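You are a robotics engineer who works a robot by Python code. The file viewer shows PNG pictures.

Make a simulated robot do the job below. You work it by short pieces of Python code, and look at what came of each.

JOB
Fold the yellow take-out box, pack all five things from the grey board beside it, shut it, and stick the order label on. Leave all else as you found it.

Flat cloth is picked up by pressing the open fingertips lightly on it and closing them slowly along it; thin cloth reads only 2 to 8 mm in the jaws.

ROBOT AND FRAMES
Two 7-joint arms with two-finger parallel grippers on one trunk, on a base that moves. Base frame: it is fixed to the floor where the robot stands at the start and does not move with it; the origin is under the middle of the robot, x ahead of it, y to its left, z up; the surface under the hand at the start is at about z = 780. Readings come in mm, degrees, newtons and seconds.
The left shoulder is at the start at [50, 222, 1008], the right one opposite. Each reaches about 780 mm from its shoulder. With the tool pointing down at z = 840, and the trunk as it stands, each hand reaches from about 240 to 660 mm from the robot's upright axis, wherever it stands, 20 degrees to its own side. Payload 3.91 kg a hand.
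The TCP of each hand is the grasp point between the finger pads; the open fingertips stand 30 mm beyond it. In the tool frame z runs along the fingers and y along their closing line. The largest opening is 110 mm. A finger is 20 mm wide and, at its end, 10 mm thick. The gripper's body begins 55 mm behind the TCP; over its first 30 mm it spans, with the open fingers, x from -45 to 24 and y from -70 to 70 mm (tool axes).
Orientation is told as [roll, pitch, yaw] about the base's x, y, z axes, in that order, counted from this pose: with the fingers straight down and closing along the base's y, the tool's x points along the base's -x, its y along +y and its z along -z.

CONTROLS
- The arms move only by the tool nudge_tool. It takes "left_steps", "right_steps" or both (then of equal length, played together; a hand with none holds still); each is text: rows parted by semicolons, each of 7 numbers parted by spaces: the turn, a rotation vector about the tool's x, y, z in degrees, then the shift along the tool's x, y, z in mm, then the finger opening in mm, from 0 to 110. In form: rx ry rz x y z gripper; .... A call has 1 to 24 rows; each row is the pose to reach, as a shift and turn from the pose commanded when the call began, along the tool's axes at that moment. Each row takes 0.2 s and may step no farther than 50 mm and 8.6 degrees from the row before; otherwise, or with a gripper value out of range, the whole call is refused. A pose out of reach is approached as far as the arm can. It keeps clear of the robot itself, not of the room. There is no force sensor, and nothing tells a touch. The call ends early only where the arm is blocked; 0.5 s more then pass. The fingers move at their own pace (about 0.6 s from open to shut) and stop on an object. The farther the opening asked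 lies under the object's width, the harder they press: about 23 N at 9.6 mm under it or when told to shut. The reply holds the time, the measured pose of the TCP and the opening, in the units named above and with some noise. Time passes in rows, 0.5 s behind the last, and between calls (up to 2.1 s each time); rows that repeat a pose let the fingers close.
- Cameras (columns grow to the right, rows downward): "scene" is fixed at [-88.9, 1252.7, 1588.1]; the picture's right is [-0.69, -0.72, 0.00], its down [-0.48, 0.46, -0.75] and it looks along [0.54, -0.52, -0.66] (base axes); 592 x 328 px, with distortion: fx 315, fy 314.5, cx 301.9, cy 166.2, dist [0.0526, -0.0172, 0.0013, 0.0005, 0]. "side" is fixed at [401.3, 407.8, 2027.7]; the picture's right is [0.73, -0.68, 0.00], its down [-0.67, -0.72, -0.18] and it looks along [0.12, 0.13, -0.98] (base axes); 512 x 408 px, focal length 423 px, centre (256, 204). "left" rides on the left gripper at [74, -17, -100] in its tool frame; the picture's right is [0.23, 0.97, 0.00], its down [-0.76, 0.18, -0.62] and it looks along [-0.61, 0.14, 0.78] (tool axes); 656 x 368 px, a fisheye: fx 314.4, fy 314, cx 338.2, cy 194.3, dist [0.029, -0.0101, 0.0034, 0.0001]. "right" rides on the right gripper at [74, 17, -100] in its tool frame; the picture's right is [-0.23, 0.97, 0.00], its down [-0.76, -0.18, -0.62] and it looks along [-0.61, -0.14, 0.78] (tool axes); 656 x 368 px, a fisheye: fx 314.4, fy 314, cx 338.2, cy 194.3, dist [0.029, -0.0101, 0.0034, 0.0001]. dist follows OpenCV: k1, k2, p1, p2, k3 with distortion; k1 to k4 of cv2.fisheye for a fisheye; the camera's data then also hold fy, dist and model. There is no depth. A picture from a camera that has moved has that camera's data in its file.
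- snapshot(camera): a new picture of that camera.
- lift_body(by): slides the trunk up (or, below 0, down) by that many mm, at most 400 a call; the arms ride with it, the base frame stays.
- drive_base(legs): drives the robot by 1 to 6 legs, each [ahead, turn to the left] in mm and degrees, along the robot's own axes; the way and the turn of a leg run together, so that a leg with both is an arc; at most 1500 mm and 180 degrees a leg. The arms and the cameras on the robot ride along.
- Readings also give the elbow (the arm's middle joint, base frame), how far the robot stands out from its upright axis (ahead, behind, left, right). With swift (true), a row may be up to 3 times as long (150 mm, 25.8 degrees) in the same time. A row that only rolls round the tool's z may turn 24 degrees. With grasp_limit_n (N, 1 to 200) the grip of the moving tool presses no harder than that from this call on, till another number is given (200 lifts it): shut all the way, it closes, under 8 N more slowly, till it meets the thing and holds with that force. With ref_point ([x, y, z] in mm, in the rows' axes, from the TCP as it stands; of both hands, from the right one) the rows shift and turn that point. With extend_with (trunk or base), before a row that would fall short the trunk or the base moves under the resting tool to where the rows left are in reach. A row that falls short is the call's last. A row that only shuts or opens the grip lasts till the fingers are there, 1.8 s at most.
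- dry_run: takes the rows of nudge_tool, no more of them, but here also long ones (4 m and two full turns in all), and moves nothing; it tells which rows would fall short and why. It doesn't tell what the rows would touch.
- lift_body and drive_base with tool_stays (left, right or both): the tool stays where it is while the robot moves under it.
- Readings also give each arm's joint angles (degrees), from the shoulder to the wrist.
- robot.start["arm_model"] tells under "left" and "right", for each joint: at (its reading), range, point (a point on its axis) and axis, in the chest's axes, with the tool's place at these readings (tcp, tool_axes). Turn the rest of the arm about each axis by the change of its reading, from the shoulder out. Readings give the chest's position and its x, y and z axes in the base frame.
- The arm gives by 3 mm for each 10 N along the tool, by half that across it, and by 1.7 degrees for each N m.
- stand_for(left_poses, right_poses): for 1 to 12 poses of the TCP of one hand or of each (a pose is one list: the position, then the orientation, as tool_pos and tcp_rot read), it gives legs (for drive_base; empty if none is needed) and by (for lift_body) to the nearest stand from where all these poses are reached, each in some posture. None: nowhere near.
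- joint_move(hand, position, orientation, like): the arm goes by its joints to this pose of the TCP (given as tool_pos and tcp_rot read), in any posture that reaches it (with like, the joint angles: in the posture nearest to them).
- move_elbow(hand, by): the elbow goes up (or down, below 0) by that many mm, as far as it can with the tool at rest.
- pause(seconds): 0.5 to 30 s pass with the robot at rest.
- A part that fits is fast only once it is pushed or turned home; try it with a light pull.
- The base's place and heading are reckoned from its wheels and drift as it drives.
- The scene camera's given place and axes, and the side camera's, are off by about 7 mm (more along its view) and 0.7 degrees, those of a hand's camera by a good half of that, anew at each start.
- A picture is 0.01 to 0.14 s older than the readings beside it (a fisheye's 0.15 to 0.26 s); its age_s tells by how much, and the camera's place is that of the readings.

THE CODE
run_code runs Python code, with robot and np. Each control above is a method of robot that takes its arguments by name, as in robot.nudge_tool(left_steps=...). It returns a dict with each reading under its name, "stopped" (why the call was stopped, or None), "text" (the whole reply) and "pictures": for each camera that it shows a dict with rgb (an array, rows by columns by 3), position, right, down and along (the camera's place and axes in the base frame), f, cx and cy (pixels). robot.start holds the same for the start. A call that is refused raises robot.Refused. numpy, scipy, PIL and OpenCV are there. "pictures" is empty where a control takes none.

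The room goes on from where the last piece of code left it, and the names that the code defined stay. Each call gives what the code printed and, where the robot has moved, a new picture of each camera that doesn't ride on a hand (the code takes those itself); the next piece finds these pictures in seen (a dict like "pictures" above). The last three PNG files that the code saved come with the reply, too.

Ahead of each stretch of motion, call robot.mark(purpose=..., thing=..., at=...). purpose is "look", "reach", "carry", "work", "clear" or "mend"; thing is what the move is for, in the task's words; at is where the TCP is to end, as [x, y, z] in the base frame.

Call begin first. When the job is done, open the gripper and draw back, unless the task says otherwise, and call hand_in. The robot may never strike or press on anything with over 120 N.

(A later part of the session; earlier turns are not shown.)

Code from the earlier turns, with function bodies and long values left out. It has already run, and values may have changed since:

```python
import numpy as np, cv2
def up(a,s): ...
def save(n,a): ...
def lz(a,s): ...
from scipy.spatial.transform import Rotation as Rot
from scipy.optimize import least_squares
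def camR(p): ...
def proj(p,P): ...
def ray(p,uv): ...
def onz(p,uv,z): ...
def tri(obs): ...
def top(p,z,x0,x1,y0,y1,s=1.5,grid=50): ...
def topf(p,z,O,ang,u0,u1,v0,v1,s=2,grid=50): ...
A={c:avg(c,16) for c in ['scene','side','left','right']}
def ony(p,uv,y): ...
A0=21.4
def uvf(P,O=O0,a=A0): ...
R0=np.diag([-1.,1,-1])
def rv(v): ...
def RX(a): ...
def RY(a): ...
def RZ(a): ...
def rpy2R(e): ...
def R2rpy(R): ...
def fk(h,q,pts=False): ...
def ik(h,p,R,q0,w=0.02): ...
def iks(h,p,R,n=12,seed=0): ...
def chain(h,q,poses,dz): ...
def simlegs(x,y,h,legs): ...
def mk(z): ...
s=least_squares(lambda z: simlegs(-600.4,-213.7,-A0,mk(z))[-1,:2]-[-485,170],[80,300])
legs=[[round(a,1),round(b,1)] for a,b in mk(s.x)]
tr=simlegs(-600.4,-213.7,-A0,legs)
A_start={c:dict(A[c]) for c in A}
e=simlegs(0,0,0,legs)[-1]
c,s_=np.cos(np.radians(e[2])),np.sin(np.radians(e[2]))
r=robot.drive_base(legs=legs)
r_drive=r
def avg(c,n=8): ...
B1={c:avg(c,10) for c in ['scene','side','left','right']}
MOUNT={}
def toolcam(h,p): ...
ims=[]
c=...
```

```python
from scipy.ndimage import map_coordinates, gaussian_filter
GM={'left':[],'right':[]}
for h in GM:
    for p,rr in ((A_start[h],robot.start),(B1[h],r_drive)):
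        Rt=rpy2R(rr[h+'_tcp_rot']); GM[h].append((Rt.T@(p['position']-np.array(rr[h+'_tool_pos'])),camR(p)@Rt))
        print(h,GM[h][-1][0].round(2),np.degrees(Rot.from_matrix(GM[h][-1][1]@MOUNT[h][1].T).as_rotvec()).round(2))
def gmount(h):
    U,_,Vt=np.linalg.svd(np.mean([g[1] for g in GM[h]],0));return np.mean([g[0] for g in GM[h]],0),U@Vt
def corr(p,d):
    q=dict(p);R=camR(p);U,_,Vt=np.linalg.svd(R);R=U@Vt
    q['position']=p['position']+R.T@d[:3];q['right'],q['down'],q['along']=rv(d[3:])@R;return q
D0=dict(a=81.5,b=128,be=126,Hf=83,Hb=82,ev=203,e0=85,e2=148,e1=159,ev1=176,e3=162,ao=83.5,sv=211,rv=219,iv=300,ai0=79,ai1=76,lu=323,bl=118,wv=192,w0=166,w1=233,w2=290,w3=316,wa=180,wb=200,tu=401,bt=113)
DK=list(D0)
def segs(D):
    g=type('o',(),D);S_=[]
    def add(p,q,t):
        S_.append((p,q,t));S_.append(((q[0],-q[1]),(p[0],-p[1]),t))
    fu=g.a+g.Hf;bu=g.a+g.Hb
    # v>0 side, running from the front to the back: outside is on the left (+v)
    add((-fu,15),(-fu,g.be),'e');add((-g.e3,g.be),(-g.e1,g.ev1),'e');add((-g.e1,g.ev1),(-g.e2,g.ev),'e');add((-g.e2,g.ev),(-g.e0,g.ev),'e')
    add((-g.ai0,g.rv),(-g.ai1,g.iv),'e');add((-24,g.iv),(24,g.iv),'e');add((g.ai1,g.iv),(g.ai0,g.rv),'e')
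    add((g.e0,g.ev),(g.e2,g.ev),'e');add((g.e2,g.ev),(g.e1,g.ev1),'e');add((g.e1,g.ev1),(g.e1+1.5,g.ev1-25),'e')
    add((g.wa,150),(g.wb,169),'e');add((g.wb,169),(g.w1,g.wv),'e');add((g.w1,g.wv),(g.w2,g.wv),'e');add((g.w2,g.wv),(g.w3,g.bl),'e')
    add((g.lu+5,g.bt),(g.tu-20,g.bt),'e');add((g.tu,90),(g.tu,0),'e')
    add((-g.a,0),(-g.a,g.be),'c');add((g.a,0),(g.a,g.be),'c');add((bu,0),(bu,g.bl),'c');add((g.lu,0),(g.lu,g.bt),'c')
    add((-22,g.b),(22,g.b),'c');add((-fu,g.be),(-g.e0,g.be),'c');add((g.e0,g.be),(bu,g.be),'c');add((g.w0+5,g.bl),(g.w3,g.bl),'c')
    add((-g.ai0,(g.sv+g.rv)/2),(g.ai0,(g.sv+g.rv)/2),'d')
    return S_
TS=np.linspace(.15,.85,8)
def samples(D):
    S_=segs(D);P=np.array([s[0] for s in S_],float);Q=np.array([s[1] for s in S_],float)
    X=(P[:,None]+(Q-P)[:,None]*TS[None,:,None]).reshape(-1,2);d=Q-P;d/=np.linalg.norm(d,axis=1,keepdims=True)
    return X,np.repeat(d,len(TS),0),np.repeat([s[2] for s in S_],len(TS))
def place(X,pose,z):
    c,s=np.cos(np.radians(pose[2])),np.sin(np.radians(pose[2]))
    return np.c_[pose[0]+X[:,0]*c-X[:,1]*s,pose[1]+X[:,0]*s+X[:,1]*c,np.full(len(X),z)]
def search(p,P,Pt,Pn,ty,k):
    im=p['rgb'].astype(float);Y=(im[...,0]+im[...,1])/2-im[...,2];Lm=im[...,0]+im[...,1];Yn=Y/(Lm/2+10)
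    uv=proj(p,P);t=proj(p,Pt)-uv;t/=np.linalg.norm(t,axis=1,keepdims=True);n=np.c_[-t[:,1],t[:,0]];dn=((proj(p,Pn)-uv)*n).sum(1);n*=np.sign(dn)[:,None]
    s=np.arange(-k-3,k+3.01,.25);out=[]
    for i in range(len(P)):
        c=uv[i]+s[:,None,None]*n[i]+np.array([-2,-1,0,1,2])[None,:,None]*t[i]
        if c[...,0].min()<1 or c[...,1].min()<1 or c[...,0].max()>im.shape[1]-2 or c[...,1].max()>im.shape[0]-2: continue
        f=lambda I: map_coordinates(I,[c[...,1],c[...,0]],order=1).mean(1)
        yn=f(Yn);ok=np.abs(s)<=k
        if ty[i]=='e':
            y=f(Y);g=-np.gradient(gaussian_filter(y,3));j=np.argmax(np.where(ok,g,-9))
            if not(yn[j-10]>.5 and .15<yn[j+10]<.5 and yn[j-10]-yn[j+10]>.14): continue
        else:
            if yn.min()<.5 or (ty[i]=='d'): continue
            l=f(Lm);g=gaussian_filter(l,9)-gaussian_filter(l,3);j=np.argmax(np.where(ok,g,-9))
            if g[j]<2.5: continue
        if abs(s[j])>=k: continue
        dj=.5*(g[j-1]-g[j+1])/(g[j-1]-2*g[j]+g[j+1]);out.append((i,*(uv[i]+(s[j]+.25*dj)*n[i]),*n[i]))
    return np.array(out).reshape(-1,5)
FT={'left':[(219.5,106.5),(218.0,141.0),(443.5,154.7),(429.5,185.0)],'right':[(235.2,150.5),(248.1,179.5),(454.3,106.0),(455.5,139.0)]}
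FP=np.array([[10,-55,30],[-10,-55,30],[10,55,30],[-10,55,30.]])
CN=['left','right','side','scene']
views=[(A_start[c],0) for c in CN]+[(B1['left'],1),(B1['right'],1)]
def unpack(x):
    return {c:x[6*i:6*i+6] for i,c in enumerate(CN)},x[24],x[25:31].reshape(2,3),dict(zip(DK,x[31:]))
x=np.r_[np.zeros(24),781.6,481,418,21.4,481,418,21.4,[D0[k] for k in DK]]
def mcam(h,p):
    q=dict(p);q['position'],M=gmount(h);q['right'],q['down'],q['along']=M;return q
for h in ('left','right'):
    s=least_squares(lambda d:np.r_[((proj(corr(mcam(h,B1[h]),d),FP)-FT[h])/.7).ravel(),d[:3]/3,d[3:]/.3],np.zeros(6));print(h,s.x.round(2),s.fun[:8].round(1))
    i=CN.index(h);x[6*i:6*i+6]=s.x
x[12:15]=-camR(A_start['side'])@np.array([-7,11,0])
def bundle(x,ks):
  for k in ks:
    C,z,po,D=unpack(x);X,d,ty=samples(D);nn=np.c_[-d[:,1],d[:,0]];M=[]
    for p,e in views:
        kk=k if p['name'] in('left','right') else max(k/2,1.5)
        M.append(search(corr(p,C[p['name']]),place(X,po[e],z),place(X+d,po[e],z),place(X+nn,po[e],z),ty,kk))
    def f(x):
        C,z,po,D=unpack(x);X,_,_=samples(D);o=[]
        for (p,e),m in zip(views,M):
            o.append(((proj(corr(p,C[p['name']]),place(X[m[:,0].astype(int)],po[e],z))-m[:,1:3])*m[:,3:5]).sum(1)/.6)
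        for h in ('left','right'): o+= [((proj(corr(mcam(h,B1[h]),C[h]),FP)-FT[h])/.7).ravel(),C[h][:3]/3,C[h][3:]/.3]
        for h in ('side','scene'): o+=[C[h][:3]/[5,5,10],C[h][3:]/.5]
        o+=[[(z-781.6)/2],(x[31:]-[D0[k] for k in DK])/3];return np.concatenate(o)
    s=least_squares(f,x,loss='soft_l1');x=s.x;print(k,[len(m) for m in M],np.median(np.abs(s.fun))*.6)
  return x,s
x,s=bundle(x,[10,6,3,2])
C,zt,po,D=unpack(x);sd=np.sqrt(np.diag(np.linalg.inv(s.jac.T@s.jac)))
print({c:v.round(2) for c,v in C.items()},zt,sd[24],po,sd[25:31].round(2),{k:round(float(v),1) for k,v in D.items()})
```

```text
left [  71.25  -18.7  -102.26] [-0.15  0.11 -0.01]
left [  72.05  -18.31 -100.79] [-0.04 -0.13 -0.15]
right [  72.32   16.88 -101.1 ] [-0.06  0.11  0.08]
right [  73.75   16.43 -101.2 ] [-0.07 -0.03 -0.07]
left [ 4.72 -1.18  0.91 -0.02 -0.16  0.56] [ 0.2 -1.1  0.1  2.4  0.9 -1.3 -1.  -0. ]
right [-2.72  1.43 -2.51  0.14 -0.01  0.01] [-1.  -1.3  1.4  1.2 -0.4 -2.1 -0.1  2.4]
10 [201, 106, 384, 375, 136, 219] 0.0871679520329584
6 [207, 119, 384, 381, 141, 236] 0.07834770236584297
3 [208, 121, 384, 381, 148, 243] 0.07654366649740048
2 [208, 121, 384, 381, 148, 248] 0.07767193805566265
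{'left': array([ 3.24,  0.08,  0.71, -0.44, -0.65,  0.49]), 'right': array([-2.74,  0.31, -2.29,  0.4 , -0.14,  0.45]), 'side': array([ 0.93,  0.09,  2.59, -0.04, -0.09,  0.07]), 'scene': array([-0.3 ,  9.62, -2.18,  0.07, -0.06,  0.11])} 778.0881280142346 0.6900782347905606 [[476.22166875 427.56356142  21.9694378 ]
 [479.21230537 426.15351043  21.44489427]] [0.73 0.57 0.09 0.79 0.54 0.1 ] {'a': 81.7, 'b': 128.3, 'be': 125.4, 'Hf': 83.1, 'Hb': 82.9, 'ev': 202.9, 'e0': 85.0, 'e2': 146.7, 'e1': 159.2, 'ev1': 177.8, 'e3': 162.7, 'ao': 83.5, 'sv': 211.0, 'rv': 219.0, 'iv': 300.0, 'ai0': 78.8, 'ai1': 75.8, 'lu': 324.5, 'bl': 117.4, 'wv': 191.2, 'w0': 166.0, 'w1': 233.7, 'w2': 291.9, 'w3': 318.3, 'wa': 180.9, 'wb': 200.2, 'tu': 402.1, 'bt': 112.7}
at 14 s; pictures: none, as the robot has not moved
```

```python
from scipy.interpolate import PchipInterpolator
xb=x.copy(); CC=C; DIM=D; ZT=zt-1.6
TF=np.array(po[1]); BX=TF.copy()
def W(p,F=None):
    F=BX if F is None else F; return RZ(F[2])@np.array(p,float)+[F[0],F[1],ZT]
def Wi(P,F=None):
    F=BX if F is None else F; return (np.array(P,float)-[F[0],F[1],ZT])@RZ(F[2])
def PO(p,R,op,ref=(0,0,30),F=None):
    F=BX if F is None else F; Rw=RZ(F[2])@R; return (W(p,F)-Rw@np.array(ref,float),Rw,float(op))
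CMD={};LAST={}
def sync(r,hs=('left','right')):
    for h in hs: CMD[h]=(np.array(r[h+'_tool_pos'],float),rpy2R(r[h+'_tcp_rot']),CMD[h][2] if h in CMD else 110.)
sync(r_drive);LAST=r_drive
def ang(Ra,Rb): return np.degrees(Rot.from_matrix(Ra.T@Rb).magnitude())
def curve(keys,n=None,v=42,w=7.6,ease=True):
    "smooth rows through key poses (first = start)"
    L=np.array([max(np.linalg.norm(b[0]-a[0])/v,ang(a[1],b[1])/w,.3) for a,b in zip(keys,keys[1:])]);t=np.r_[0,np.cumsum(L)]
    Rm=Rot.from_matrix([k[1] for k in keys]).mean().as_matrix()
    Y=np.array([np.r_[k[0],Rot.from_matrix(Rm.T@k[1]).as_rotvec(),k[2]] for k in keys]);f=PchipInterpolator(t,Y)
    n0=n or int(np.ceil(t[-1]+(1 if ease else 0)))
    while True:
        wt=np.ones(n0)
        if ease and n0>=4: wt[0]=.6;wt[-1]=.45
        y=f(np.cumsum(wt)/wt.sum()*t[-1]);out=[(q[:3],Rm@Rot.from_rotvec(q[3:6]).as_matrix(),q[6]) for q in y]
        al=[keys[0]]+out
        if all(np.linalg.norm(b[0]-a[0])<49.5 and ang(a[1],b[1])<8.5 for a,b in zip(al,al[1:])): return out
        if n: raise ValueError('too few rows')
        n0+=1
def path(h,*keys,**k): return curve([CMD[h]]+list(keys),**k)
def rows(h,P,start=None):
    p0,Ra,_=start or CMD[h]
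    return '; '.join(' '.join('%.3f'%a for a in np.r_[np.degrees(Rot.from_matrix(Ra.T@R).as_rotvec()),Ra.T@(p-p0),np.clip(o,0,110)]) for p,R,o in P)
def pad(Ps):
    n=max(len(P) for P in Ps.values());return {h:P+[P[-1]]*(n-len(P)) for h,P in Ps.items()}
def dry(left=None,right=None):
    Ps=pad({h:P for h,P in (('left',left),('right',right)) if P})
    n=len(list(Ps.values())[0]);idx=np.unique(np.linspace(0,n-1,min(n,24)).round().astype(int))
    print('dry',n,robot.dry_run(**{h+'_steps':rows(h,[P[i] for i in idx]) for h,P in Ps.items()})['text'])
def state(r=None):
    r=r or LAST
    for h in ('left','right'):
        p=np.array(r[h+'_tool_pos']);R=rpy2R(r[h+'_tcp_rot'])
        print(h[0],'tip',Wi(p+R@[0,0,30]).round(1),'off',((p-CMD[h][0])@RZ(BX[2])).round(1),'rot',(np.degrees(Rot.from_matrix(R@CMD[h][1].T).as_rotvec())@RZ(BX[2])).round(1),'op',r[h+'_opening'],'q',np.round(r[h+'_joint angles']).astype(int).tolist(),'elb',Wi(r[h+'_elbow']).round())
KNOWN=('time_s','left_','right_','trunk travel','robot x','stands out','chest')
def go(left=None,right=None,quiet=False,**kw):
    global LAST
    Ps=pad({h:P for h,P in (('left',left),('right',right)) if P});n=len(list(Ps.values())[0]);m=int(np.ceil(n/24));cuts=np.linspace(0,n,m+1).round().astype(int)
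    for a,b in zip(cuts,cuts[1:]):
        r=robot.nudge_tool(**{h+'_steps':rows(h,P[a:b]) for h,P in Ps.items()},**kw);LAST=r
        ex=[l for l in r['text'].split('\n') if not l.startswith(KNOWN)]
        if ex: print('>>',ex)
        for h,P in Ps.items(): CMD[h]=P[b-1]
        if r['stopped']:
            print('STOPPED',r['stopped']);sync(r,Ps.keys());state();return False
    if not quiet: print('t',r['time_s'],'rows',n);state()
    return True
def mark(purpose,thing,P): robot.mark(purpose=purpose,thing=thing,at=[round(float(a),1) for a in P[0]])
def snap(c,n=4):
    p=avg(c,n)
    if c in GM:
        Rt=rpy2R(LAST[c+'_tcp_rot']);GM[c].append((Rt.T@(p['position']-np.array(LAST[c+'_tool_pos'])),camR(p)@Rt))
    q=corr(p,CC[c]);q['raw']=p;return q
RL=RY(-30)@R0
Lpre=PO((0,62,45),RL,90,(10,0,30))
RW=RZ(-123)@R0
Rpre=PO((125,-125,110),RW,0)
PL=path('left',PO((-120,230,200),RZ(4)@RY(-15)@R0,100),Lpre,n=18);PR=path('right',PO((10,-20,170),RZ(-57)@R0,50),Rpre)
print(len(PL),len(PR));dry(PL,PR)
```

```text
18 19
dry 19 left hand would fall short: row 7, 8, 9, 10, 11, 12, 13, 14, 15, 16, 17, 18, 19 (row 7: joint 2 at its end (1 is at the shoulder); short by 22.0 mm and 1.0 degrees; the last pose is in reach with the trunk moved by 50.0 mm; with extend_with the robot looks for a place from which the rows are in reach)
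at 14 s; pictures: scene, side
```

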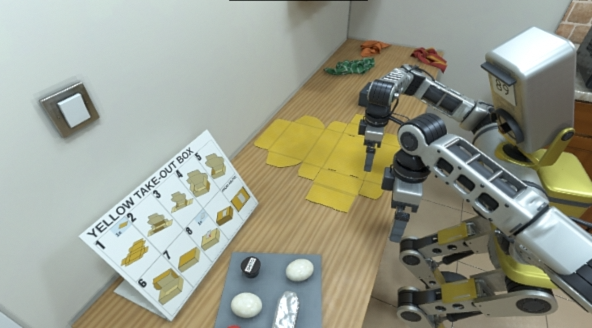

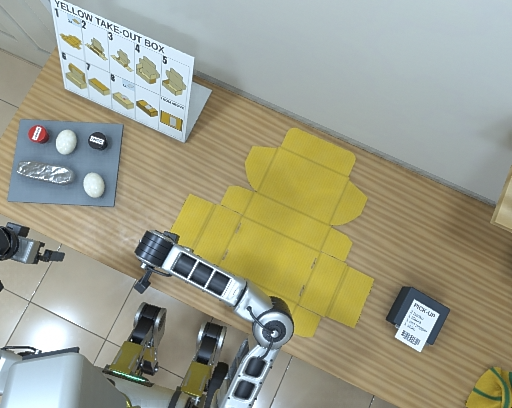

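```python
def chest(P,r=None):
    r=r or LAST;Rc=np.array(r['chest axes']).T;return Rc.T@(P[0]-np.array(r['chest position'])),Rc.T@P[1]
for m,q,e in iks('left',*chest(Lpre),n=24): print(round(m),np.round(q),np.round(e))
print('hold pose')
for m,q,e in iks('left',*chest(PO((-78,147,0),R0,90)),n=16): print(round(m),np.round(q),np.round(e))
```

```text
7 [  96.  -16.  -96.   67. -111.   78. -101.] [328. 119.  28.]
6 [ 97. -17. -97.  67.  70. -78.  79.] [328. 118.  32.]
6 [ 85. -17. -82.  67.  53. -88.  73.] [329. 118. -22.]
6 [  99.  -17.  -99.   67. -108.   76. -100.] [327. 118.  39.]
6 [  83.  -17.  -80.   67. -129.   89. -108.] [328. 117. -29.]
6 [ 100.  -17. -100.   67. -106.   75. -100.] [325. 117.  46.]
6 [ 83. -17. -79.  67.  50. -90.  72.] [327. 116. -33.]
6 [  81.  -17.  -78.   67. -132.   91. -109.] [326. 115. -37.]
6 [ 102.  -17. -103.   67. -103.   73.  -99.] [323. 115.  54.]
6 [ 102.  -17. -103.   67.   77.  -73.   80.] [323. 115.  54.]
6 [ 102.  -17. -103.   67. -102.   72.  -99.] [323. 115.  55.]
5 [ 80. -18. -76.  67.  46. -92.  70.] [324. 114. -44.]
5 [ 78. -18. -74.  67.  43. -93.  69.] [322. 112. -51.]
5 [ 78. -18. -73.  67.  42. -94.  68.] [322. 111. -54.]
5 [ 77. -18. -73.  67.  41. -94.  68.] [321. 110. -56.]
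2 [ 70. -21. -64.  67.  30. -98.  62.] [308.  99. -85.]
2 [ 70. -21. -64.  67.  30. -98.  62.] [308.  99. -85.]
hold pose
22 [  89.   -1.  -91.   79.  -91.   89. -109.] [347. 196.  -7.]
21 [  94.   -2.  -97.   79.  -85.   84. -109.] [346. 195.  18.]
21 [  97.   -2. -100.   79.  -81.   81. -110.] [345. 193.  30.]
21 [  99.   -2. -103.   79.  102.  -78.   70.] [344. 190.  42.]
18 [ 106.   -5. -112.   79.  -69.   71. -112.] [336. 180.  73.]
14 [  77.   -2.  -76.   79.   74. -101.   69.] [340. 190. -61.]
13 [  76.   -3.  -75.   79.   73. -102.   69.] [339. 189. -66.]
2 [  65.   -7.  -61.   79.   57. -113.   64.] [ 320.  168. -114.]
at 14 s; pictures: none, as the robot has not moved
```

```python
mark('reach','yellow take-out box (lid wing)',Rpre)
go(right=PR)
Lhi=PO((-25,85,120),RY(-22)@R0,110,(10,0,30))
q,e=ik('left',*chest(Lhi),np.array([96,-10,-96,70,-105,80,-101.]));print(q.round(),e)
mark('reach','yellow take-out box (floor)',Lhi)
try:
    r=robot.joint_move(hand='left',position=Lhi[0].round(2).tolist(),orientation=R2rpy(Lhi[1]).round(3).tolist(),like=q.round(1).tolist())
    LAST=r;CMD['left']=Lhi;print(r['text']);state()
except robot.Refused as ex: print('refused',ex)
B2={c:snap(c) for c in ('left','right')}
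save('a.png',np.vstack([lz(B2['left']['rgb'],1.5),lz(B2['right']['rgb'],1.5)]))
```

```text
>> ["right joints allow a turn about the tool's z of: [210.0, -130.0]"]
t 18.5 rows 19
l tip [-223.7  497.3  274.1] off [0. 0. 0.] rot [0. 0. 0.] op 110.2 q [-10, 129, 41, 106, -45, 101, -142] elb [-472.  618.  425.]
r tip [ 123.3 -126.3  109.4] off [-1.6 -1.3 -0.6] rot [ 0.   0.2 -0. ] op 0.0 q [104, 37, -101, 43, -81, 97, -44] elb [-158. -174.  290.]
[ 104.  -12.  -88.   69.  -98.   87. -107.] 0.0028988880731144703
time_s: 24.0
left_tool_pos: [421.6, 496.5, 927.2]
left_tcp_rot: [0.1, -22.2, 21.5]
left_opening: 110.2
left_joint angles: [104.5, -12.2, -87.9, 68.7, -97.6, 87.6, -107.3]
left_elbow: [163.2, 681.2, 1079.3]
right_tool_pos: [640.1, 354.0, 916.1]
right_tcp_rot: [-0.2, 0.0, -101.5]
right_opening: 0.0
right_joint angles: [105.7, 37.1, -103.1, 42.5, -78.8, 96.9, -43.8]
right_elbow: [396.1, 208.6, 1067.1]
trunk travel left (down, up): [-250.0, 232.0]
robot x, y, heading: [-47.8, 399.2, 30.5]
stands out: [665.0, 293.0, 293.0, 450.0]
chest position: [-48.7, 395.4, 1006.1]
chest axes: [[0.8647, 0.5023, 0.0001], [-0.5023, 0.8647, 0.0001], [0.0, -0.0001, 1.0]]
l tip [-16.6  86.6 122.9] off [-0.9  1.5 -0.8] rot [ 0.1 -0.2  0.1] op 110.2 q [104, -12, -88, 69, -98, 88, -107] elb [-201.  353.  303.]
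r tip [ 123.3 -125.9  109.6] off [-1.6 -1.  -0.4] rot [0.1 0.2 0.1] op 0.0 q [106, 37, -103, 42, -79, 97, -44] elb [-157. -172.  291.]
at 24 s; pictures: scene, side, a.png
```

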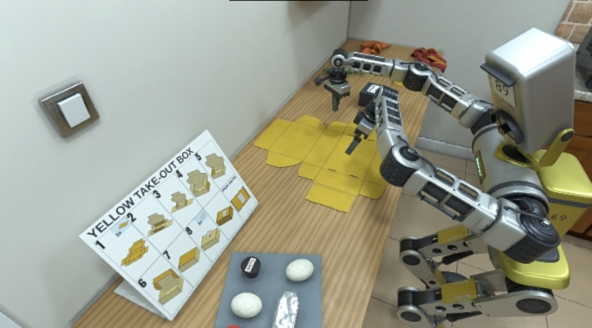

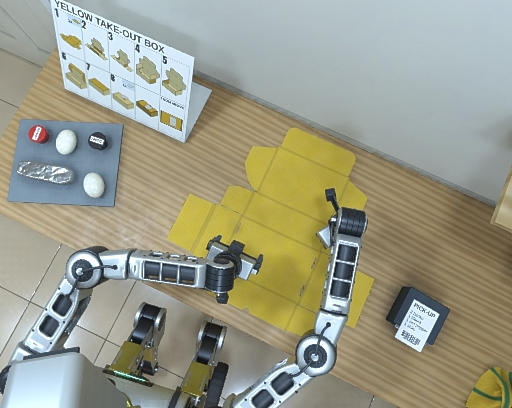

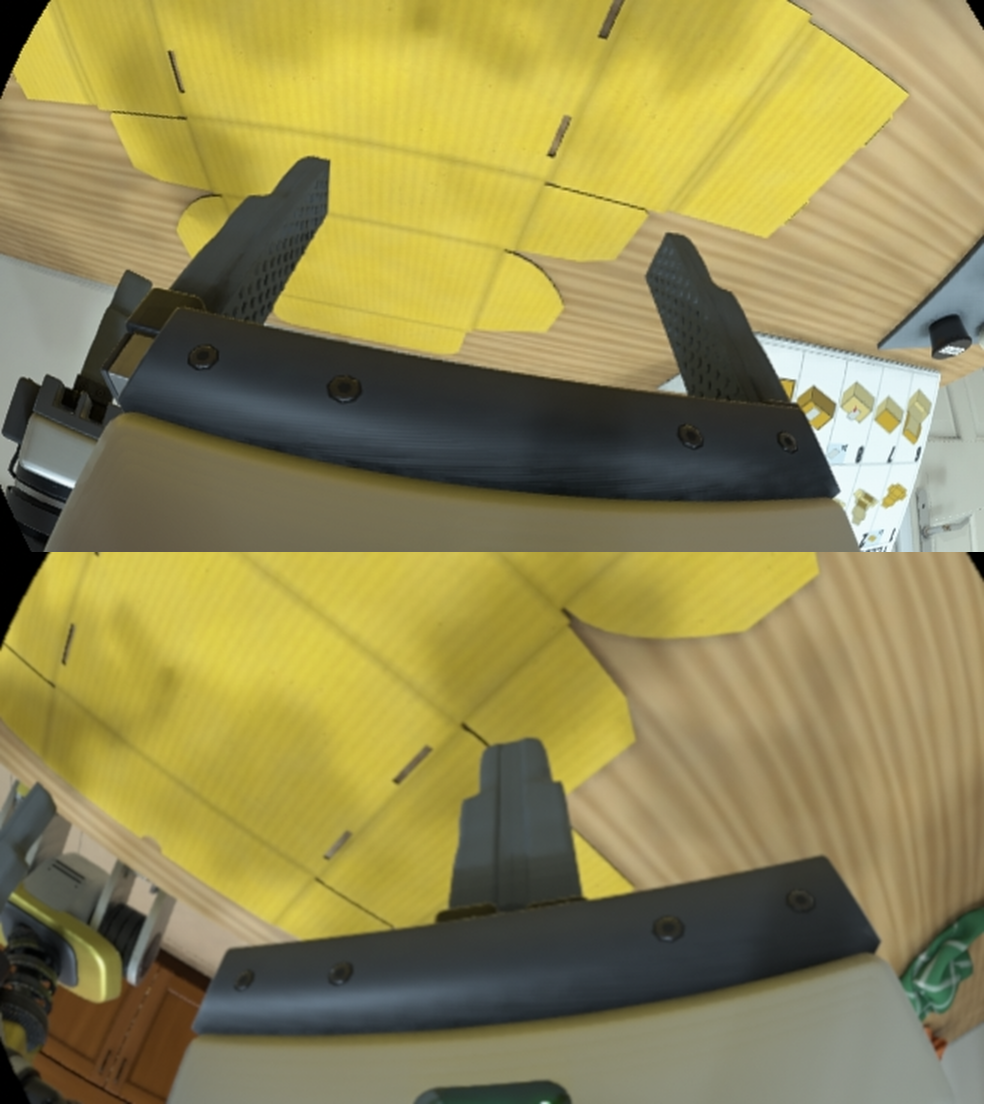

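```python
views+= [(B2['left']['raw'],1),(B2['right']['raw'],1)]
def bundle(x,ks):
  nv=len(views);n0=31+len(DK);x=np.r_[x,np.zeros(n0+6*nv-len(x))]
  def cam(x,C,i):
    p=views[i][0];return corr(p,C[p['name']]+x[n0+6*i:n0+6*i+6])
  for k in ks:
    C,z,po,D=unpack(x);X,d,ty=samples(D);nn=np.c_[-d[:,1],d[:,0]];M=[]
    for i,(p,e) in enumerate(views):
        kk=k if p['name'] in('left','right') else max(k/2,1.5)
        M.append(search(cam(x,C,i),place(X,po[e],z),place(X+d,po[e],z),place(X+nn,po[e],z),ty,kk))
    def f(x):
        C,z,po,D=unpack(x);X,_,_=samples(D);o=[]
        for i,((p,e),m) in enumerate(zip(views,M)):
            o.append(((proj(cam(x,C,i),place(X[m[:,0].astype(int)],po[e],z))-m[:,1:3])*m[:,3:5]).sum(1)/.5)
            o.append(x[n0+6*i:n0+6*i+6]/(np.array([.6]*3+[.1]*3) if p['name'] in GM else .01))
        for h in ('left','right'): o+= [((proj(corr(mcam(h,B1[h]),C[h]),FP)-FT[h])/1.2).ravel(),C[h][:3]/3,C[h][3:]/.3]
        for h in ('side','scene'): o+=[C[h][:3]/[5,5,10],C[h][3:]/.5]
        o+=[[(z-781.6)/3],(x[31:n0]-[D0[k] for k in DK])/3];return np.concatenate(o)
    s=least_squares(f,x,loss='soft_l1');x=s.x;print(k,[len(m) for m in M],np.median(np.abs(s.fun))*.5)
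  return x,s
xb,s=bundle(xb,[5,2.5])
CC,zt,po,DIM=unpack(xb);sd=np.sqrt(np.diag(np.linalg.inv(s.jac.T@s.jac)))
print({c:v.round(2) for c,v in CC.items()},zt,sd[24],po,sd[25:31].round(2),{k:round(float(v),1) for k,v in DIM.items()})
ZT=zt-1.6;TF=np.array(po[1]);BX=TF.copy()
# finger profile in the tool frame (plane x=10)
q=corr(mcam('right',B2['right']['raw']),CC['right'])
ys=np.arange(-80,80,.2);zs=np.arange(-70,45,.2);Zg,Yg=np.meshgrid(zs[::-1],ys,indexing='ij')
uv=proj(q,np.c_[np.full(Zg.size,10),Yg.ravel(),Zg.ravel()]).reshape(*Zg.shape,2).astype(np.float32)
im=cv2.remap(q['rgb'],uv[...,0],uv[...,1],cv2.INTER_CUBIC).copy();im[int((45-30)*5)::50,::4]=(255,0,0);im[::4,::50]=(255,0,0)
n0=31+len(DK);q=corr(B2['right']['raw'],CC['right']+xb[-6:])
save('a.png',np.hstack([im,topf(q,zt,TF[:2],TF[2],130,245,-220,-100,5,10)[:im.shape[0]]]))
```

```text
5 [207, 121, 384, 381, 144, 238, 240, 150] 0.08147952043664661
2.5 [208, 120, 384, 381, 147, 246, 240, 152] 0.07971153993029817
{'left': array([ 2.9 , -0.29,  1.94, -0.44, -0.65,  0.41]), 'right': array([-2.99,  1.49, -2.82,  0.43, -0.01,  0.26]), 'side': array([ 1.12,  1.14,  3.11, -0.14, -0.18, -0.06]), 'scene': array([-2.47,  6.32, -0.72,  0.11, -0.11, -0.  ])} 779.2144946510751 0.7645907398970905 [[478.13463473 427.19168773  21.83122786]
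 [478.06534782 425.530456    21.15333369]] [0.96 0.86 0.11 0.52 0.53 0.09] {'a': 81.6, 'b': 127.9, 'be': 125.1, 'Hf': 83.0, 'Hb': 82.9, 'ev': 202.5, 'e0': 85.0, 'e2': 146.7, 'e1': 159.3, 'ev1': 177.1, 'e3': 162.5, 'ao': 83.5, 'sv': 211.0, 'rv': 219.0, 'iv': 299.6, 'ai0': 78.9, 'ai1': 76.0, 'lu': 324.2, 'bl': 117.1, 'wv': 191.0, 'w0': 166.0, 'w1': 234.1, 'w2': 291.6, 'w3': 318.4, 'wa': 180.8, 'wb': 200.5, 'tu': 402.1, 'bt': 112.3}
at 24 s; pictures: a.png
```

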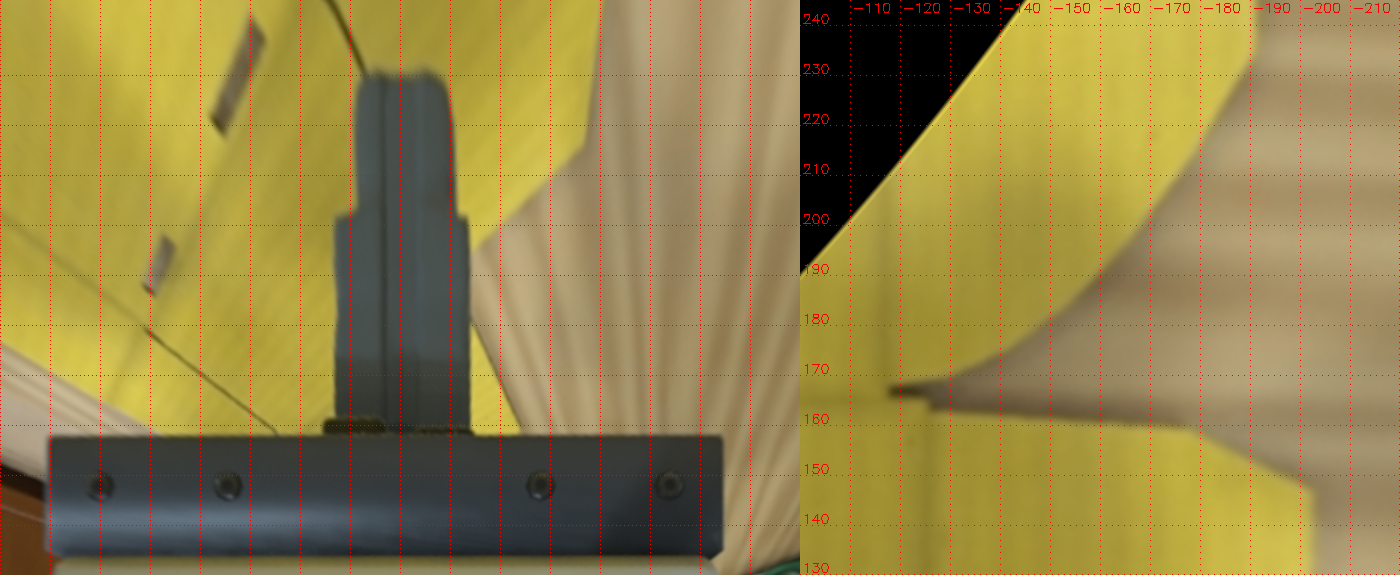

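```python
RF=(10,0,30)
P1=path('left',PO((0,62,25),RL,90,RF),PO((0,62,-2.5),RL,90,RF),v=30)
P2=curve([P1[-1],PO((-78,147,-2.5),RL,90,RF)],v=22)
dry(P1+P2)
mark('work','yellow take-out box (slide the blank into reach)',P2[-1])
go(left=P1+[P1[-1]]+P2)
B3={c:snap(c) for c in ('left','right','side')}
save('a.png',np.vstack([lz(B3['left']['rgb'],1.2),lz(B3['right']['rgb'],1.2)]))
```

```text
dry 13 every row is in reach
>> ["left joints allow a turn about the tool's z of: [100.0, -290.0]"]
t 27.1 rows 14
l tip [-67.6 144.1   9.7] off [ 1.2 -2.8  6.8] rot [-0.  -1.3 -0.3] op 89.6 q [98, 2, -103, 104, -117, 78, -82] elb [-196.  425.  270.]
r tip [ 124.8 -125.4  108.8] off [-2.  -1.3 -0.1] rot [0.1 0.2 0.1] op 0.0 q [106, 37, -103, 42, -79, 97, -44] elb [-153. -172.  292.]
at 27 s; pictures: scene, side, a.png
```

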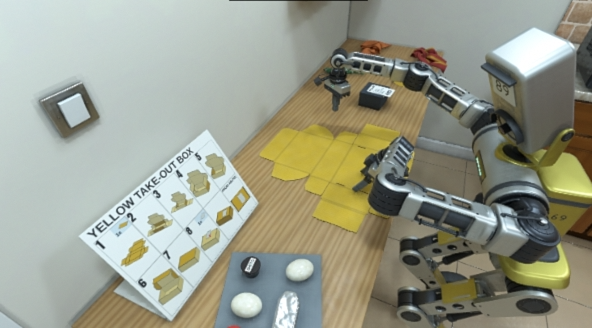

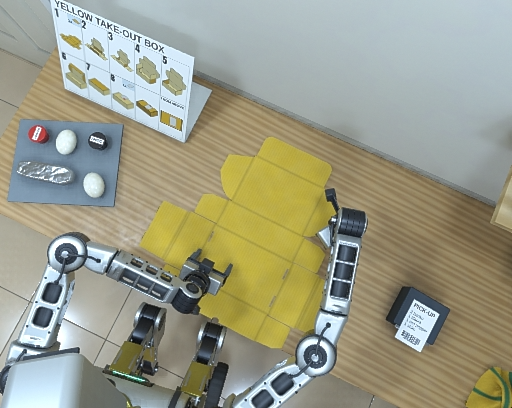

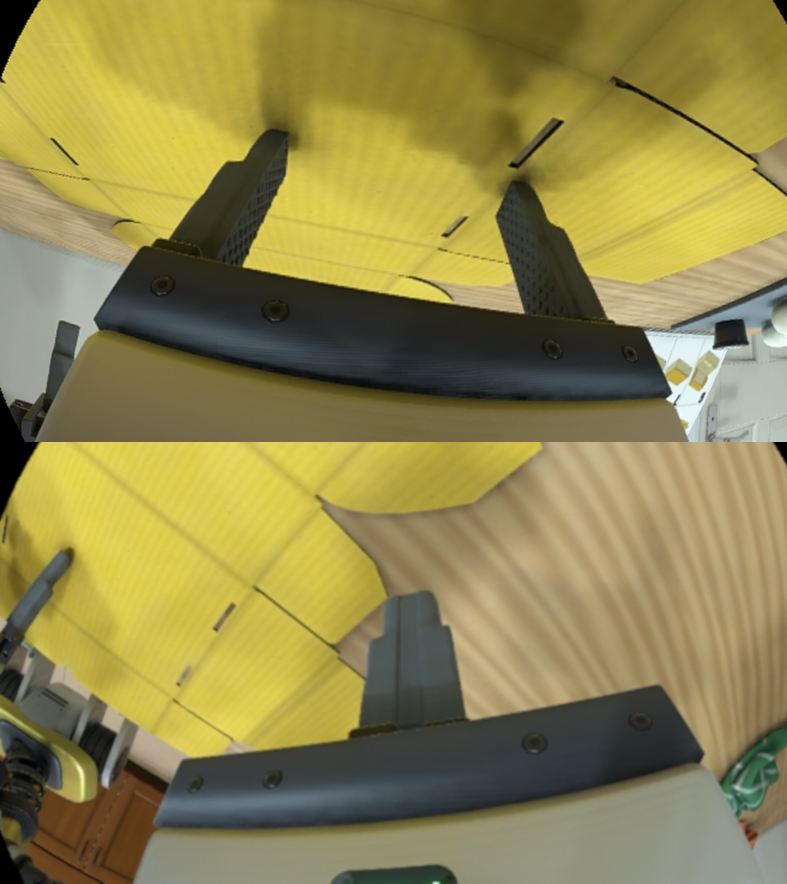

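```python
def bundle(x,ks,ztop=781.8,zs=.2):
  nv=len(views);n0=31+len(DK);x=np.r_[x,np.zeros(n0+6*nv-len(x))]
  def cam(x,C,i):
    p=views[i][0];return corr(p,C[p['name']]+x[n0+6*i:n0+6*i+6])
  for k in ks:
    C,z,po,D=unpack(x);X,d,ty=samples(D);nn=np.c_[-d[:,1],d[:,0]];M=[]
    for i,(p,e) in enumerate(views):
        kk=k if p['name'] in('left','right') else max(k/2,1.5)
        M.append(search(cam(x,C,i),place(X,po[e],z),place(X+d,po[e],z),place(X+nn,po[e],z),ty,kk))
    def f(x):
        C,z,po,D=unpack(x);X,_,_=samples(D);o=[]
        for i,((p,e),m) in enumerate(zip(views,M)):
            o.append(((proj(cam(x,C,i),place(X[m[:,0].astype(int)],po[e],z))-m[:,1:3])*m[:,3:5]).sum(1)/.5)
            o.append(x[n0+6*i:n0+6*i+6]/(np.array([.6]*3+[.1]*3) if p['name'] in GM else .01))
        for h in ('left','right'): o+= [((proj(corr(mcam(h,B1[h]),C[h]),FP)-FT[h])/1.2).ravel(),C[h][:3]/3,C[h][3:]/.3]
        for h in ('side','scene'): o+=[C[h][:3]/[5,5,10],C[h][3:]/.5]
        o+=[[(z-ztop)/zs],(x[31:n0]-[D0[k] for k in DK])/3];return np.concatenate(o)
    s=least_squares(f,x,loss='soft_l1');x=s.x;print(k,s.cost)
  return x,s
xb,s=bundle(xb,[2.5])
CC,zt,po,DIM=unpack(xb)
print({c:v.round(2) for c,v in CC.items()},zt,po,{k:round(float(v),1) for k,v in DIM.items()},xb[31+len(DK):].reshape(-1,6).round(2))
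for h in ('left','right'): print((proj(corr(mcam(h,B1[h]),CC[h]),FP)-FT[h]).round(1).tolist(),[g[0].round(1).tolist() for g in GM[h]])
ZT=780.;TF=np.array(po[1])
def flatfit(ps,pose,ks=(12,6,3)):
    X,d,ty=samples(DIM);nn=np.c_[-d[:,1],d[:,0]];pose=np.array(pose,float)
    for k in ks:
        M=[search(p,place(X,pose,zt),place(X+d,pose,zt),place(X+nn,pose,zt),ty,k if p['name'] in GM else max(1.5,k/3)) for p in ps]
        s=least_squares(lambda y:np.concatenate([((proj(p,place(X[m[:,0].astype(int)],y,zt))-m[:,1:3])*m[:,3:5]).sum(1)/.5 for p,m in zip(ps,M)]),pose,loss='soft_l1');pose=s.x
    print([p['name'] for p in ps],[len(m) for m in M],'in T',Wi([*pose[:2],ZT],TF).round(1),round(pose[2]-TF[2],2),'med',np.median(abs(s.fun)).round(2));return pose
B3={c:corr(B3[c]['raw'],CC[c]) for c in B3}
g=np.r_[W([-76,82,0],TF)[:2],TF[2]]
ps=flatfit([B3['side']],g);pl=flatfit([B3['left']],ps);pr=flatfit([B3['right']],ps)
```

```text
2.5 109.48606406048238
{'left': array([ 2.51,  0.58,  0.93, -0.53, -0.67,  0.43]), 'right': array([-3.27,  2.45, -3.93,  0.42, -0.03,  0.27]), 'side': array([ 1.21,  1.96,  3.52, -0.14, -0.19, -0.04]), 'scene': array([-0.8 ,  4.26,  0.88,  0.11, -0.1 ,  0.01])} 781.6382332850111 [[477.65852924 426.27068029  21.848901  ]
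 [477.63662295 425.56044107  21.1871399 ]] {'a': 81.4, 'b': 127.6, 'be': 124.8, 'Hf': 82.8, 'Hb': 82.7, 'ev': 202.0, 'e0': 85.0, 'e2': 146.3, 'e1': 158.9, 'ev1': 176.7, 'e3': 162.1, 'ao': 83.5, 'sv': 211.0, 'rv': 219.0, 'iv': 298.8, 'ai0': 78.7, 'ai1': 75.8, 'lu': 323.5, 'bl': 116.8, 'wv': 190.5, 'w0': 166.0, 'w1': 233.7, 'w2': 291.0, 'w3': 317.6, 'wa': 180.7, 'wb': 200.5, 'tu': 401.2, 'bt': 112.0} [[-0.55  0.2  -0.3   0.31  0.01 -0.06]
 [ 0.48 -0.12 -0.09 -0.05 -0.07  0.01]
 [ 0.    0.    0.   -0.   -0.   -0.  ]
 [-0.    0.    0.    0.   -0.    0.  ]
 [-0.49  0.48 -0.08  0.02  0.23  0.  ]
 [ 0.33 -0.68 -0.45 -0.01  0.02 -0.04]
 [-0.95  0.45  0.41 -0.17 -0.02  0.14]
 [-0.84  0.32 -0.27  0.05  0.01  0.07]]
[[2.0, -1.7], [1.5, 0.9], [1.3, -1.5], [-0.0, -0.6]] [[71.3, -18.7, -102.3], [72.0, -18.3, -100.8], [72.1, -18.6, -102.7], [72.5, -17.6, -101.0]]
[[0.4, -1.0], [1.8, 0.3], [-1.7, 0.2], [-1.7, 2.7]] [[72.3, 16.9, -101.1], [73.7, 16.4, -101.2], [76.4, 18.6, -100.3], [76.4, 18.5, -100.4]]
['side'] [239] in T [-60.1  62.9   0. ] -0.95 med 0.14
['left'] [143] in T [-62.6  64.    0. ] -1.05 med 1.08
['right'] [132] in T [-57.   61.9   0. ] -1.8 med 0.36
at 27 s; pictures: none, as the robot has not moved
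```

```python
TM={}
for h in GM:
    q=corr(mcam(h,B1[h]),CC[h]);TM[h]=(q['position'],camR(q))
def handcam(p,pose):
    q=dict(p);m=TM[p['name']];q['position']=pose[0]+pose[1]@m[0];q['right'],q['down'],q['along']=m[1]@pose[1].T;return q
def rd(h,r=None):
    r=r or LAST;return (np.array(r[h+'_tool_pos']),rpy2R(r[h+'_tcp_rot']))
def freefit(p,pose,ks=(10,5,3),sr=.5):
    X,d,ty=samples(DIM);nn=np.c_[-d[:,1],d[:,0]];y=np.zeros(6)
    for k in ks:
        m=search(corr(p,y),place(X,pose,zt),place(X+d,pose,zt),place(X+nn,pose,zt),ty,k)
        s=least_squares(lambda y:np.r_[((proj(corr(p,y),place(X[m[:,0].astype(int)],pose,zt))-m[:,1:3])*m[:,3:5]).sum(1)/.5,y[3:]/sr],y,loss='soft_l1');y=s.x
    q=corr(p,y);t=TM[p['name']];Rt=camR(q).T@t[1];pt=q['position']-Rt@t[0]
    print(p['name'],len(m),'med',np.median(abs(s.fun)).round(2),y.round(2));return pt,Rt,q
BX=np.array(ps)
for h in ('left','right'):
    pt,Rt,q=freefit(handcam(B3[h],rd(h)),BX)
    print(' cam-based tcp - reading',((pt-rd(h)[0])@RZ(BX[2])).round(1),' - cmd',((pt-CMD[h][0])@RZ(BX[2])).round(1),'rot vs cmd',(np.degrees(Rot.from_matrix(Rt@CMD[h][1].T).as_rotvec())@RZ(BX[2])).round(2))
    if h=='left': print(' contact edges',Wi(pt+Rt@[10,-48,30]).round(1),Wi(pt+Rt@[10,48,30]).round(1))
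    if h=='right': qR3=q
    else: qL3=q
def overlay_flat(p,s=2):
    im=lz(p['rgb'],s).copy();X,_,_=samples(DIM)
    for u in proj(p,place(X,BX,zt)): cv2.circle(im,tuple(((u+.5)*s).astype(int).tolist()),1,(255,0,0),-1)
    return im
save('a.png',overlay_flat(qL3))
```

```text
left 158 med 0.19 [-1.6  -1.3  -2.89  0.35 -0.5   0.12]
 cam-based tcp - reading [-2.7 -1.1  0.6]  - cmd [-1.4 -3.9  7.4] rot vs cmd [ 0.16 -1.56  0.29]
 contact edges [-18.4  31.9   2.6] [-20.4 127.9   2.8]
right 133 med 0.23 [-4.05 -3.75 -3.37  0.12 -0.7   0.6 ]
 cam-based tcp - reading [1.6 5.2 0.4]  - cmd [-0.4  3.9  0.4] rot vs cmd [-0.1   0.13  0.96]
at 27 s; pictures: a.png
```

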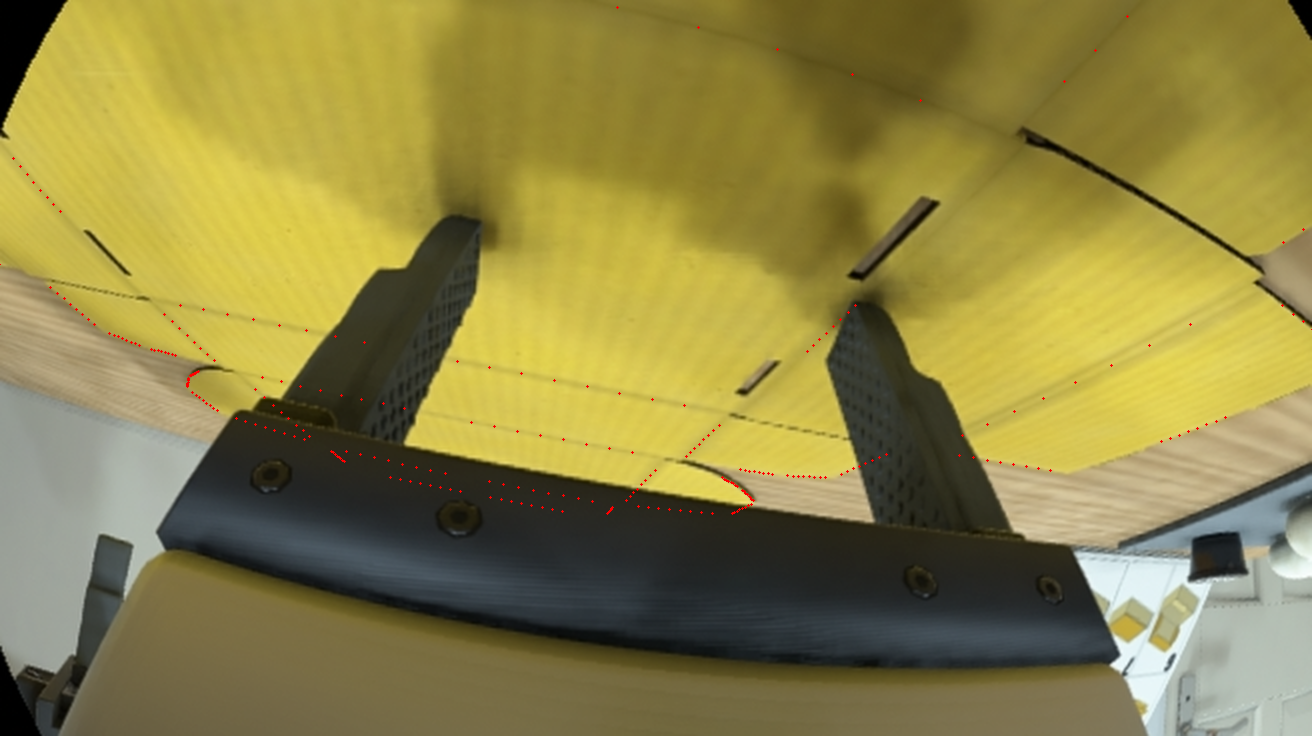

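```python
dRot=RZ(po[1][2]-po[0][2]);o0=np.r_[po[0][:2],0];o1=np.r_[po[1][:2],0]
def snap(c,n=4,pose=None):
    p=avg(c,n)
    if c in GM: return handcam(p,pose or rd(c))
    q=corr(p,CC[c]);q['position']=dRot@(q['position']-o0)+o1;q['right'],q['down'],q['along']=camR(q)@dRot.T;return q
BX=flatfit([handcam(B3['right'],CMD['right'])],BX)
nW=np.array([.538,.843,0]);cW=np.array([220,-182.2,0]);RW=RZ(-122.5)@R0
P=path('right',PO(cW-16*nW+[0,0,45],RW@RY(-2),0,RF),PO(cW-12*nW+[0,0,10],RW@RY(-3),0,RF),v=30)
dry(right=P)
mark('reach','yellow take-out box (lid wing)',P[-1]);go(right=P)
p=snap('right',pose=CMD['right']);pt,Rt,q=freefit(p,BX)
print('lead edge',Wi(pt+Rt@RF).round(1),'cmd',Wi(CMD['right'][0]+CMD['right'][1]@RF).round(1),'rot vs cmd',(np.degrees(Rot.from_matrix(Rt@CMD['right'][1].T).as_rotvec())@RZ(BX[2])).round(2))
save('a.png',overlay_flat(q))
```

```text
['right'] [132] in T [-56.   62.5   0. ] -1.94 med 0.42
dry 5 every row is in reach
>> ["right joints allow a turn about the tool's z of: [220.0, -120.0]"]
t 28.5 rows 5
l tip [-14.2  81.4   7.2] off [ 0.9 -2.4  6.7] rot [-0.  -1.3 -0.3] op 89.6 q [98, 2, -103, 104, -117, 78, -82] elb [-152.  358.  268.]
r tip [ 207.4 -202.1   11. ] off [-0.8 -1.4  0.5] rot [0.  0.  0.2] op 0.0 q [94, 32, -104, 29, -80, 89, -50] elb [ -76. -209.  241.]
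right 102 med 0.28 [ 3.18  1.71 -1.26 -0.1   0.08 -0.18]
lead edge [ 215.5 -194.6   12. ] cmd [ 213.5 -192.3   10. ] rot vs cmd [ 0.03 -0.11 -0.19]
at 29 s; pictures: scene, side, a.png
```

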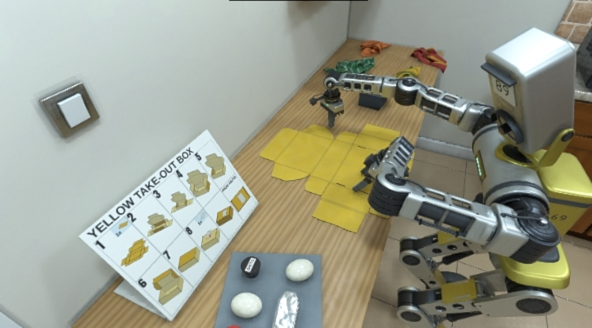

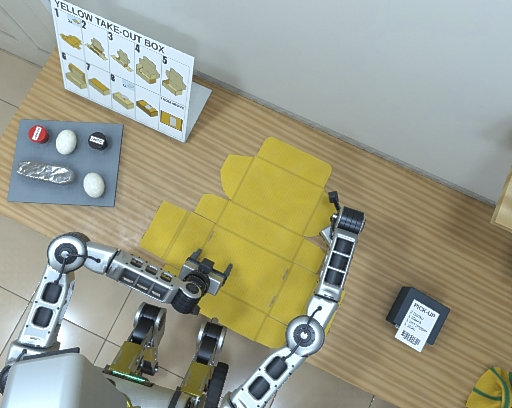

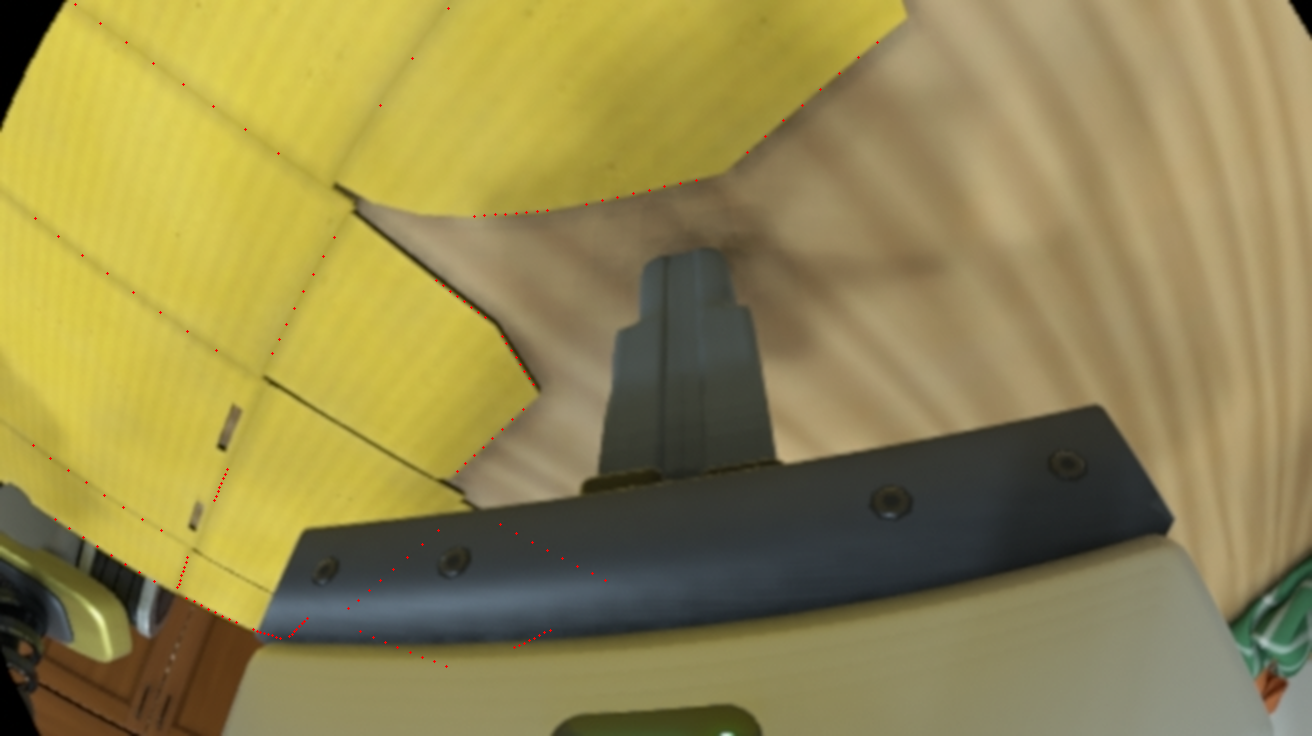

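```python
BX=np.r_[W([-2,2.3,0])[:2],BX[2]];DZ=-1.2
bl=DIM['bl']
def wingpose(al,ph,over,dz=0):
    Rw=RX(-al);h0=np.array([0,-bl,0]);c=h0+Rw@(cW-h0)
    return PO(c+over*nW+[0,0,dz+DZ],Rw@RW@RY(ph),0,RF)
P=[wingpose(0,-3,-8,2),wingpose(0,-3,-5,-1.5),wingpose(0,-3,-1,-1.3),wingpose(0,-3,2,-1),wingpose(0,-3,2.5,-.5),
   wingpose(2,-2,3),wingpose(5,2,3.3),wingpose(8,9,3.6),wingpose(11,17,3.9),wingpose(14,26,4.2),wingpose(17,35,4.5),wingpose(19,44,5),wingpose(20,52,6),wingpose(20,60,8),wingpose(20,68,11)]
print([round(ang(a[1],b[1]),1) for a,b in zip([CMD['right']]+P,P)])
dry(right=P)
mark('work','yellow take-out box (lift the lid by its wing)',P[-1]);go(right=P)
def look(hs=('right',),s=1.5,n='a.png'):
    global V
    V={c:snap(c) for c in ('left','right','side','scene')}
    save(n,np.vstack([lz(V[h]['rgb'],s) for h in hs]))
look()
```

```text
[np.float64(0.0), np.float64(0.0), np.float64(0.0), np.float64(0.0), np.float64(0.0), np.float64(1.3), np.float64(2.2), np.float64(4.8), np.float64(5.7), np.float64(6.7), np.float64(6.7), np.float64(7.4), np.float64(7.2), np.float64(8.0), np.float64(8.0)]
dry 15 every row is in reach
>> ["right joints allow a turn about the tool's z of: [270.0, -100.0]"]
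t 32.1 rows 15
l tip [-12.5  80.3   7.6] off [ 0.6 -1.4  7.2] rot [ 0.  -1.2  0. ] op 89.5 q [98, 2, -103, 104, -117, 78, -81] elb [-150.  355.  265.]
r tip [ 222.5 -176.7   14.4] off [-1.3 -1.6  1. ] rot [-0.1  0.1  0.3] op 0.0 q [75, 64, -83, 66, -51, 45, -72] elb [-167. -354.  193.]
at 32 s; pictures: scene, side, a.png
```

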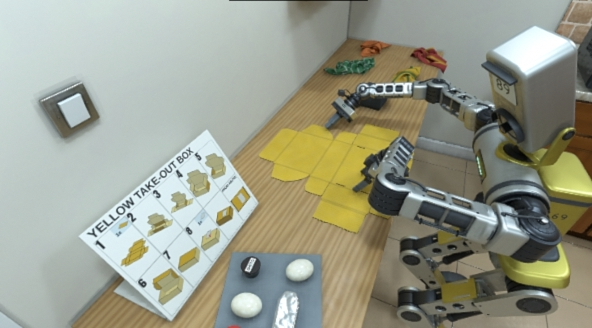

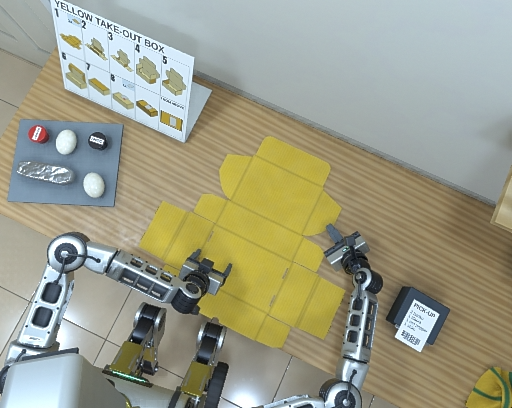

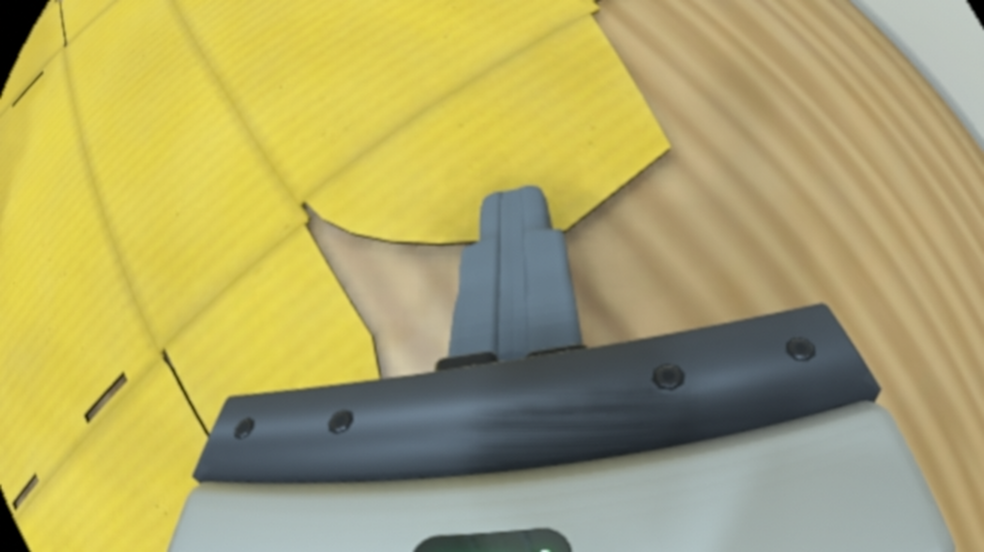

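```python
print('before (right cam)',Wi([*BX[:2],ZT],TF).round(1),round(BX[2]-TF[2],2))
s0=corr(B3['side'],np.zeros(6));s0['position']=dRot@(s0['position']-o0)+o1;s0['right'],s0['down'],s0['along']=camR(s0)@dRot.T
flatfit([s0],BX);b=flatfit([V['side']],BX);flatfit([V['right']],BX);flatfit([V['left']],BX)
pt,Rt,q=freefit(V['right'],b)
save('a.png',topf(q,zt,b[:2],b[2],130,330,-230,-80,4,10))
```

```text
before (right cam) [-57.9  64.8   0. ] -1.94
['side'] [252] in T [-59.7  62.9   0. ] -1.62 med 0.13
['side'] [297] in T [-59.3  64.2   0. ] -1.08 med 0.13
['right'] [89] in T [-60.   63.6   0. ] -0.96 med 0.4
['left'] [153] in T [-57.9  64.4   0. ] -1.02 med 0.84
right 90 med 0.32 [-0.05  0.01  0.86 -0.12  0.02 -0.15]
at 32 s; pictures: a.png
```

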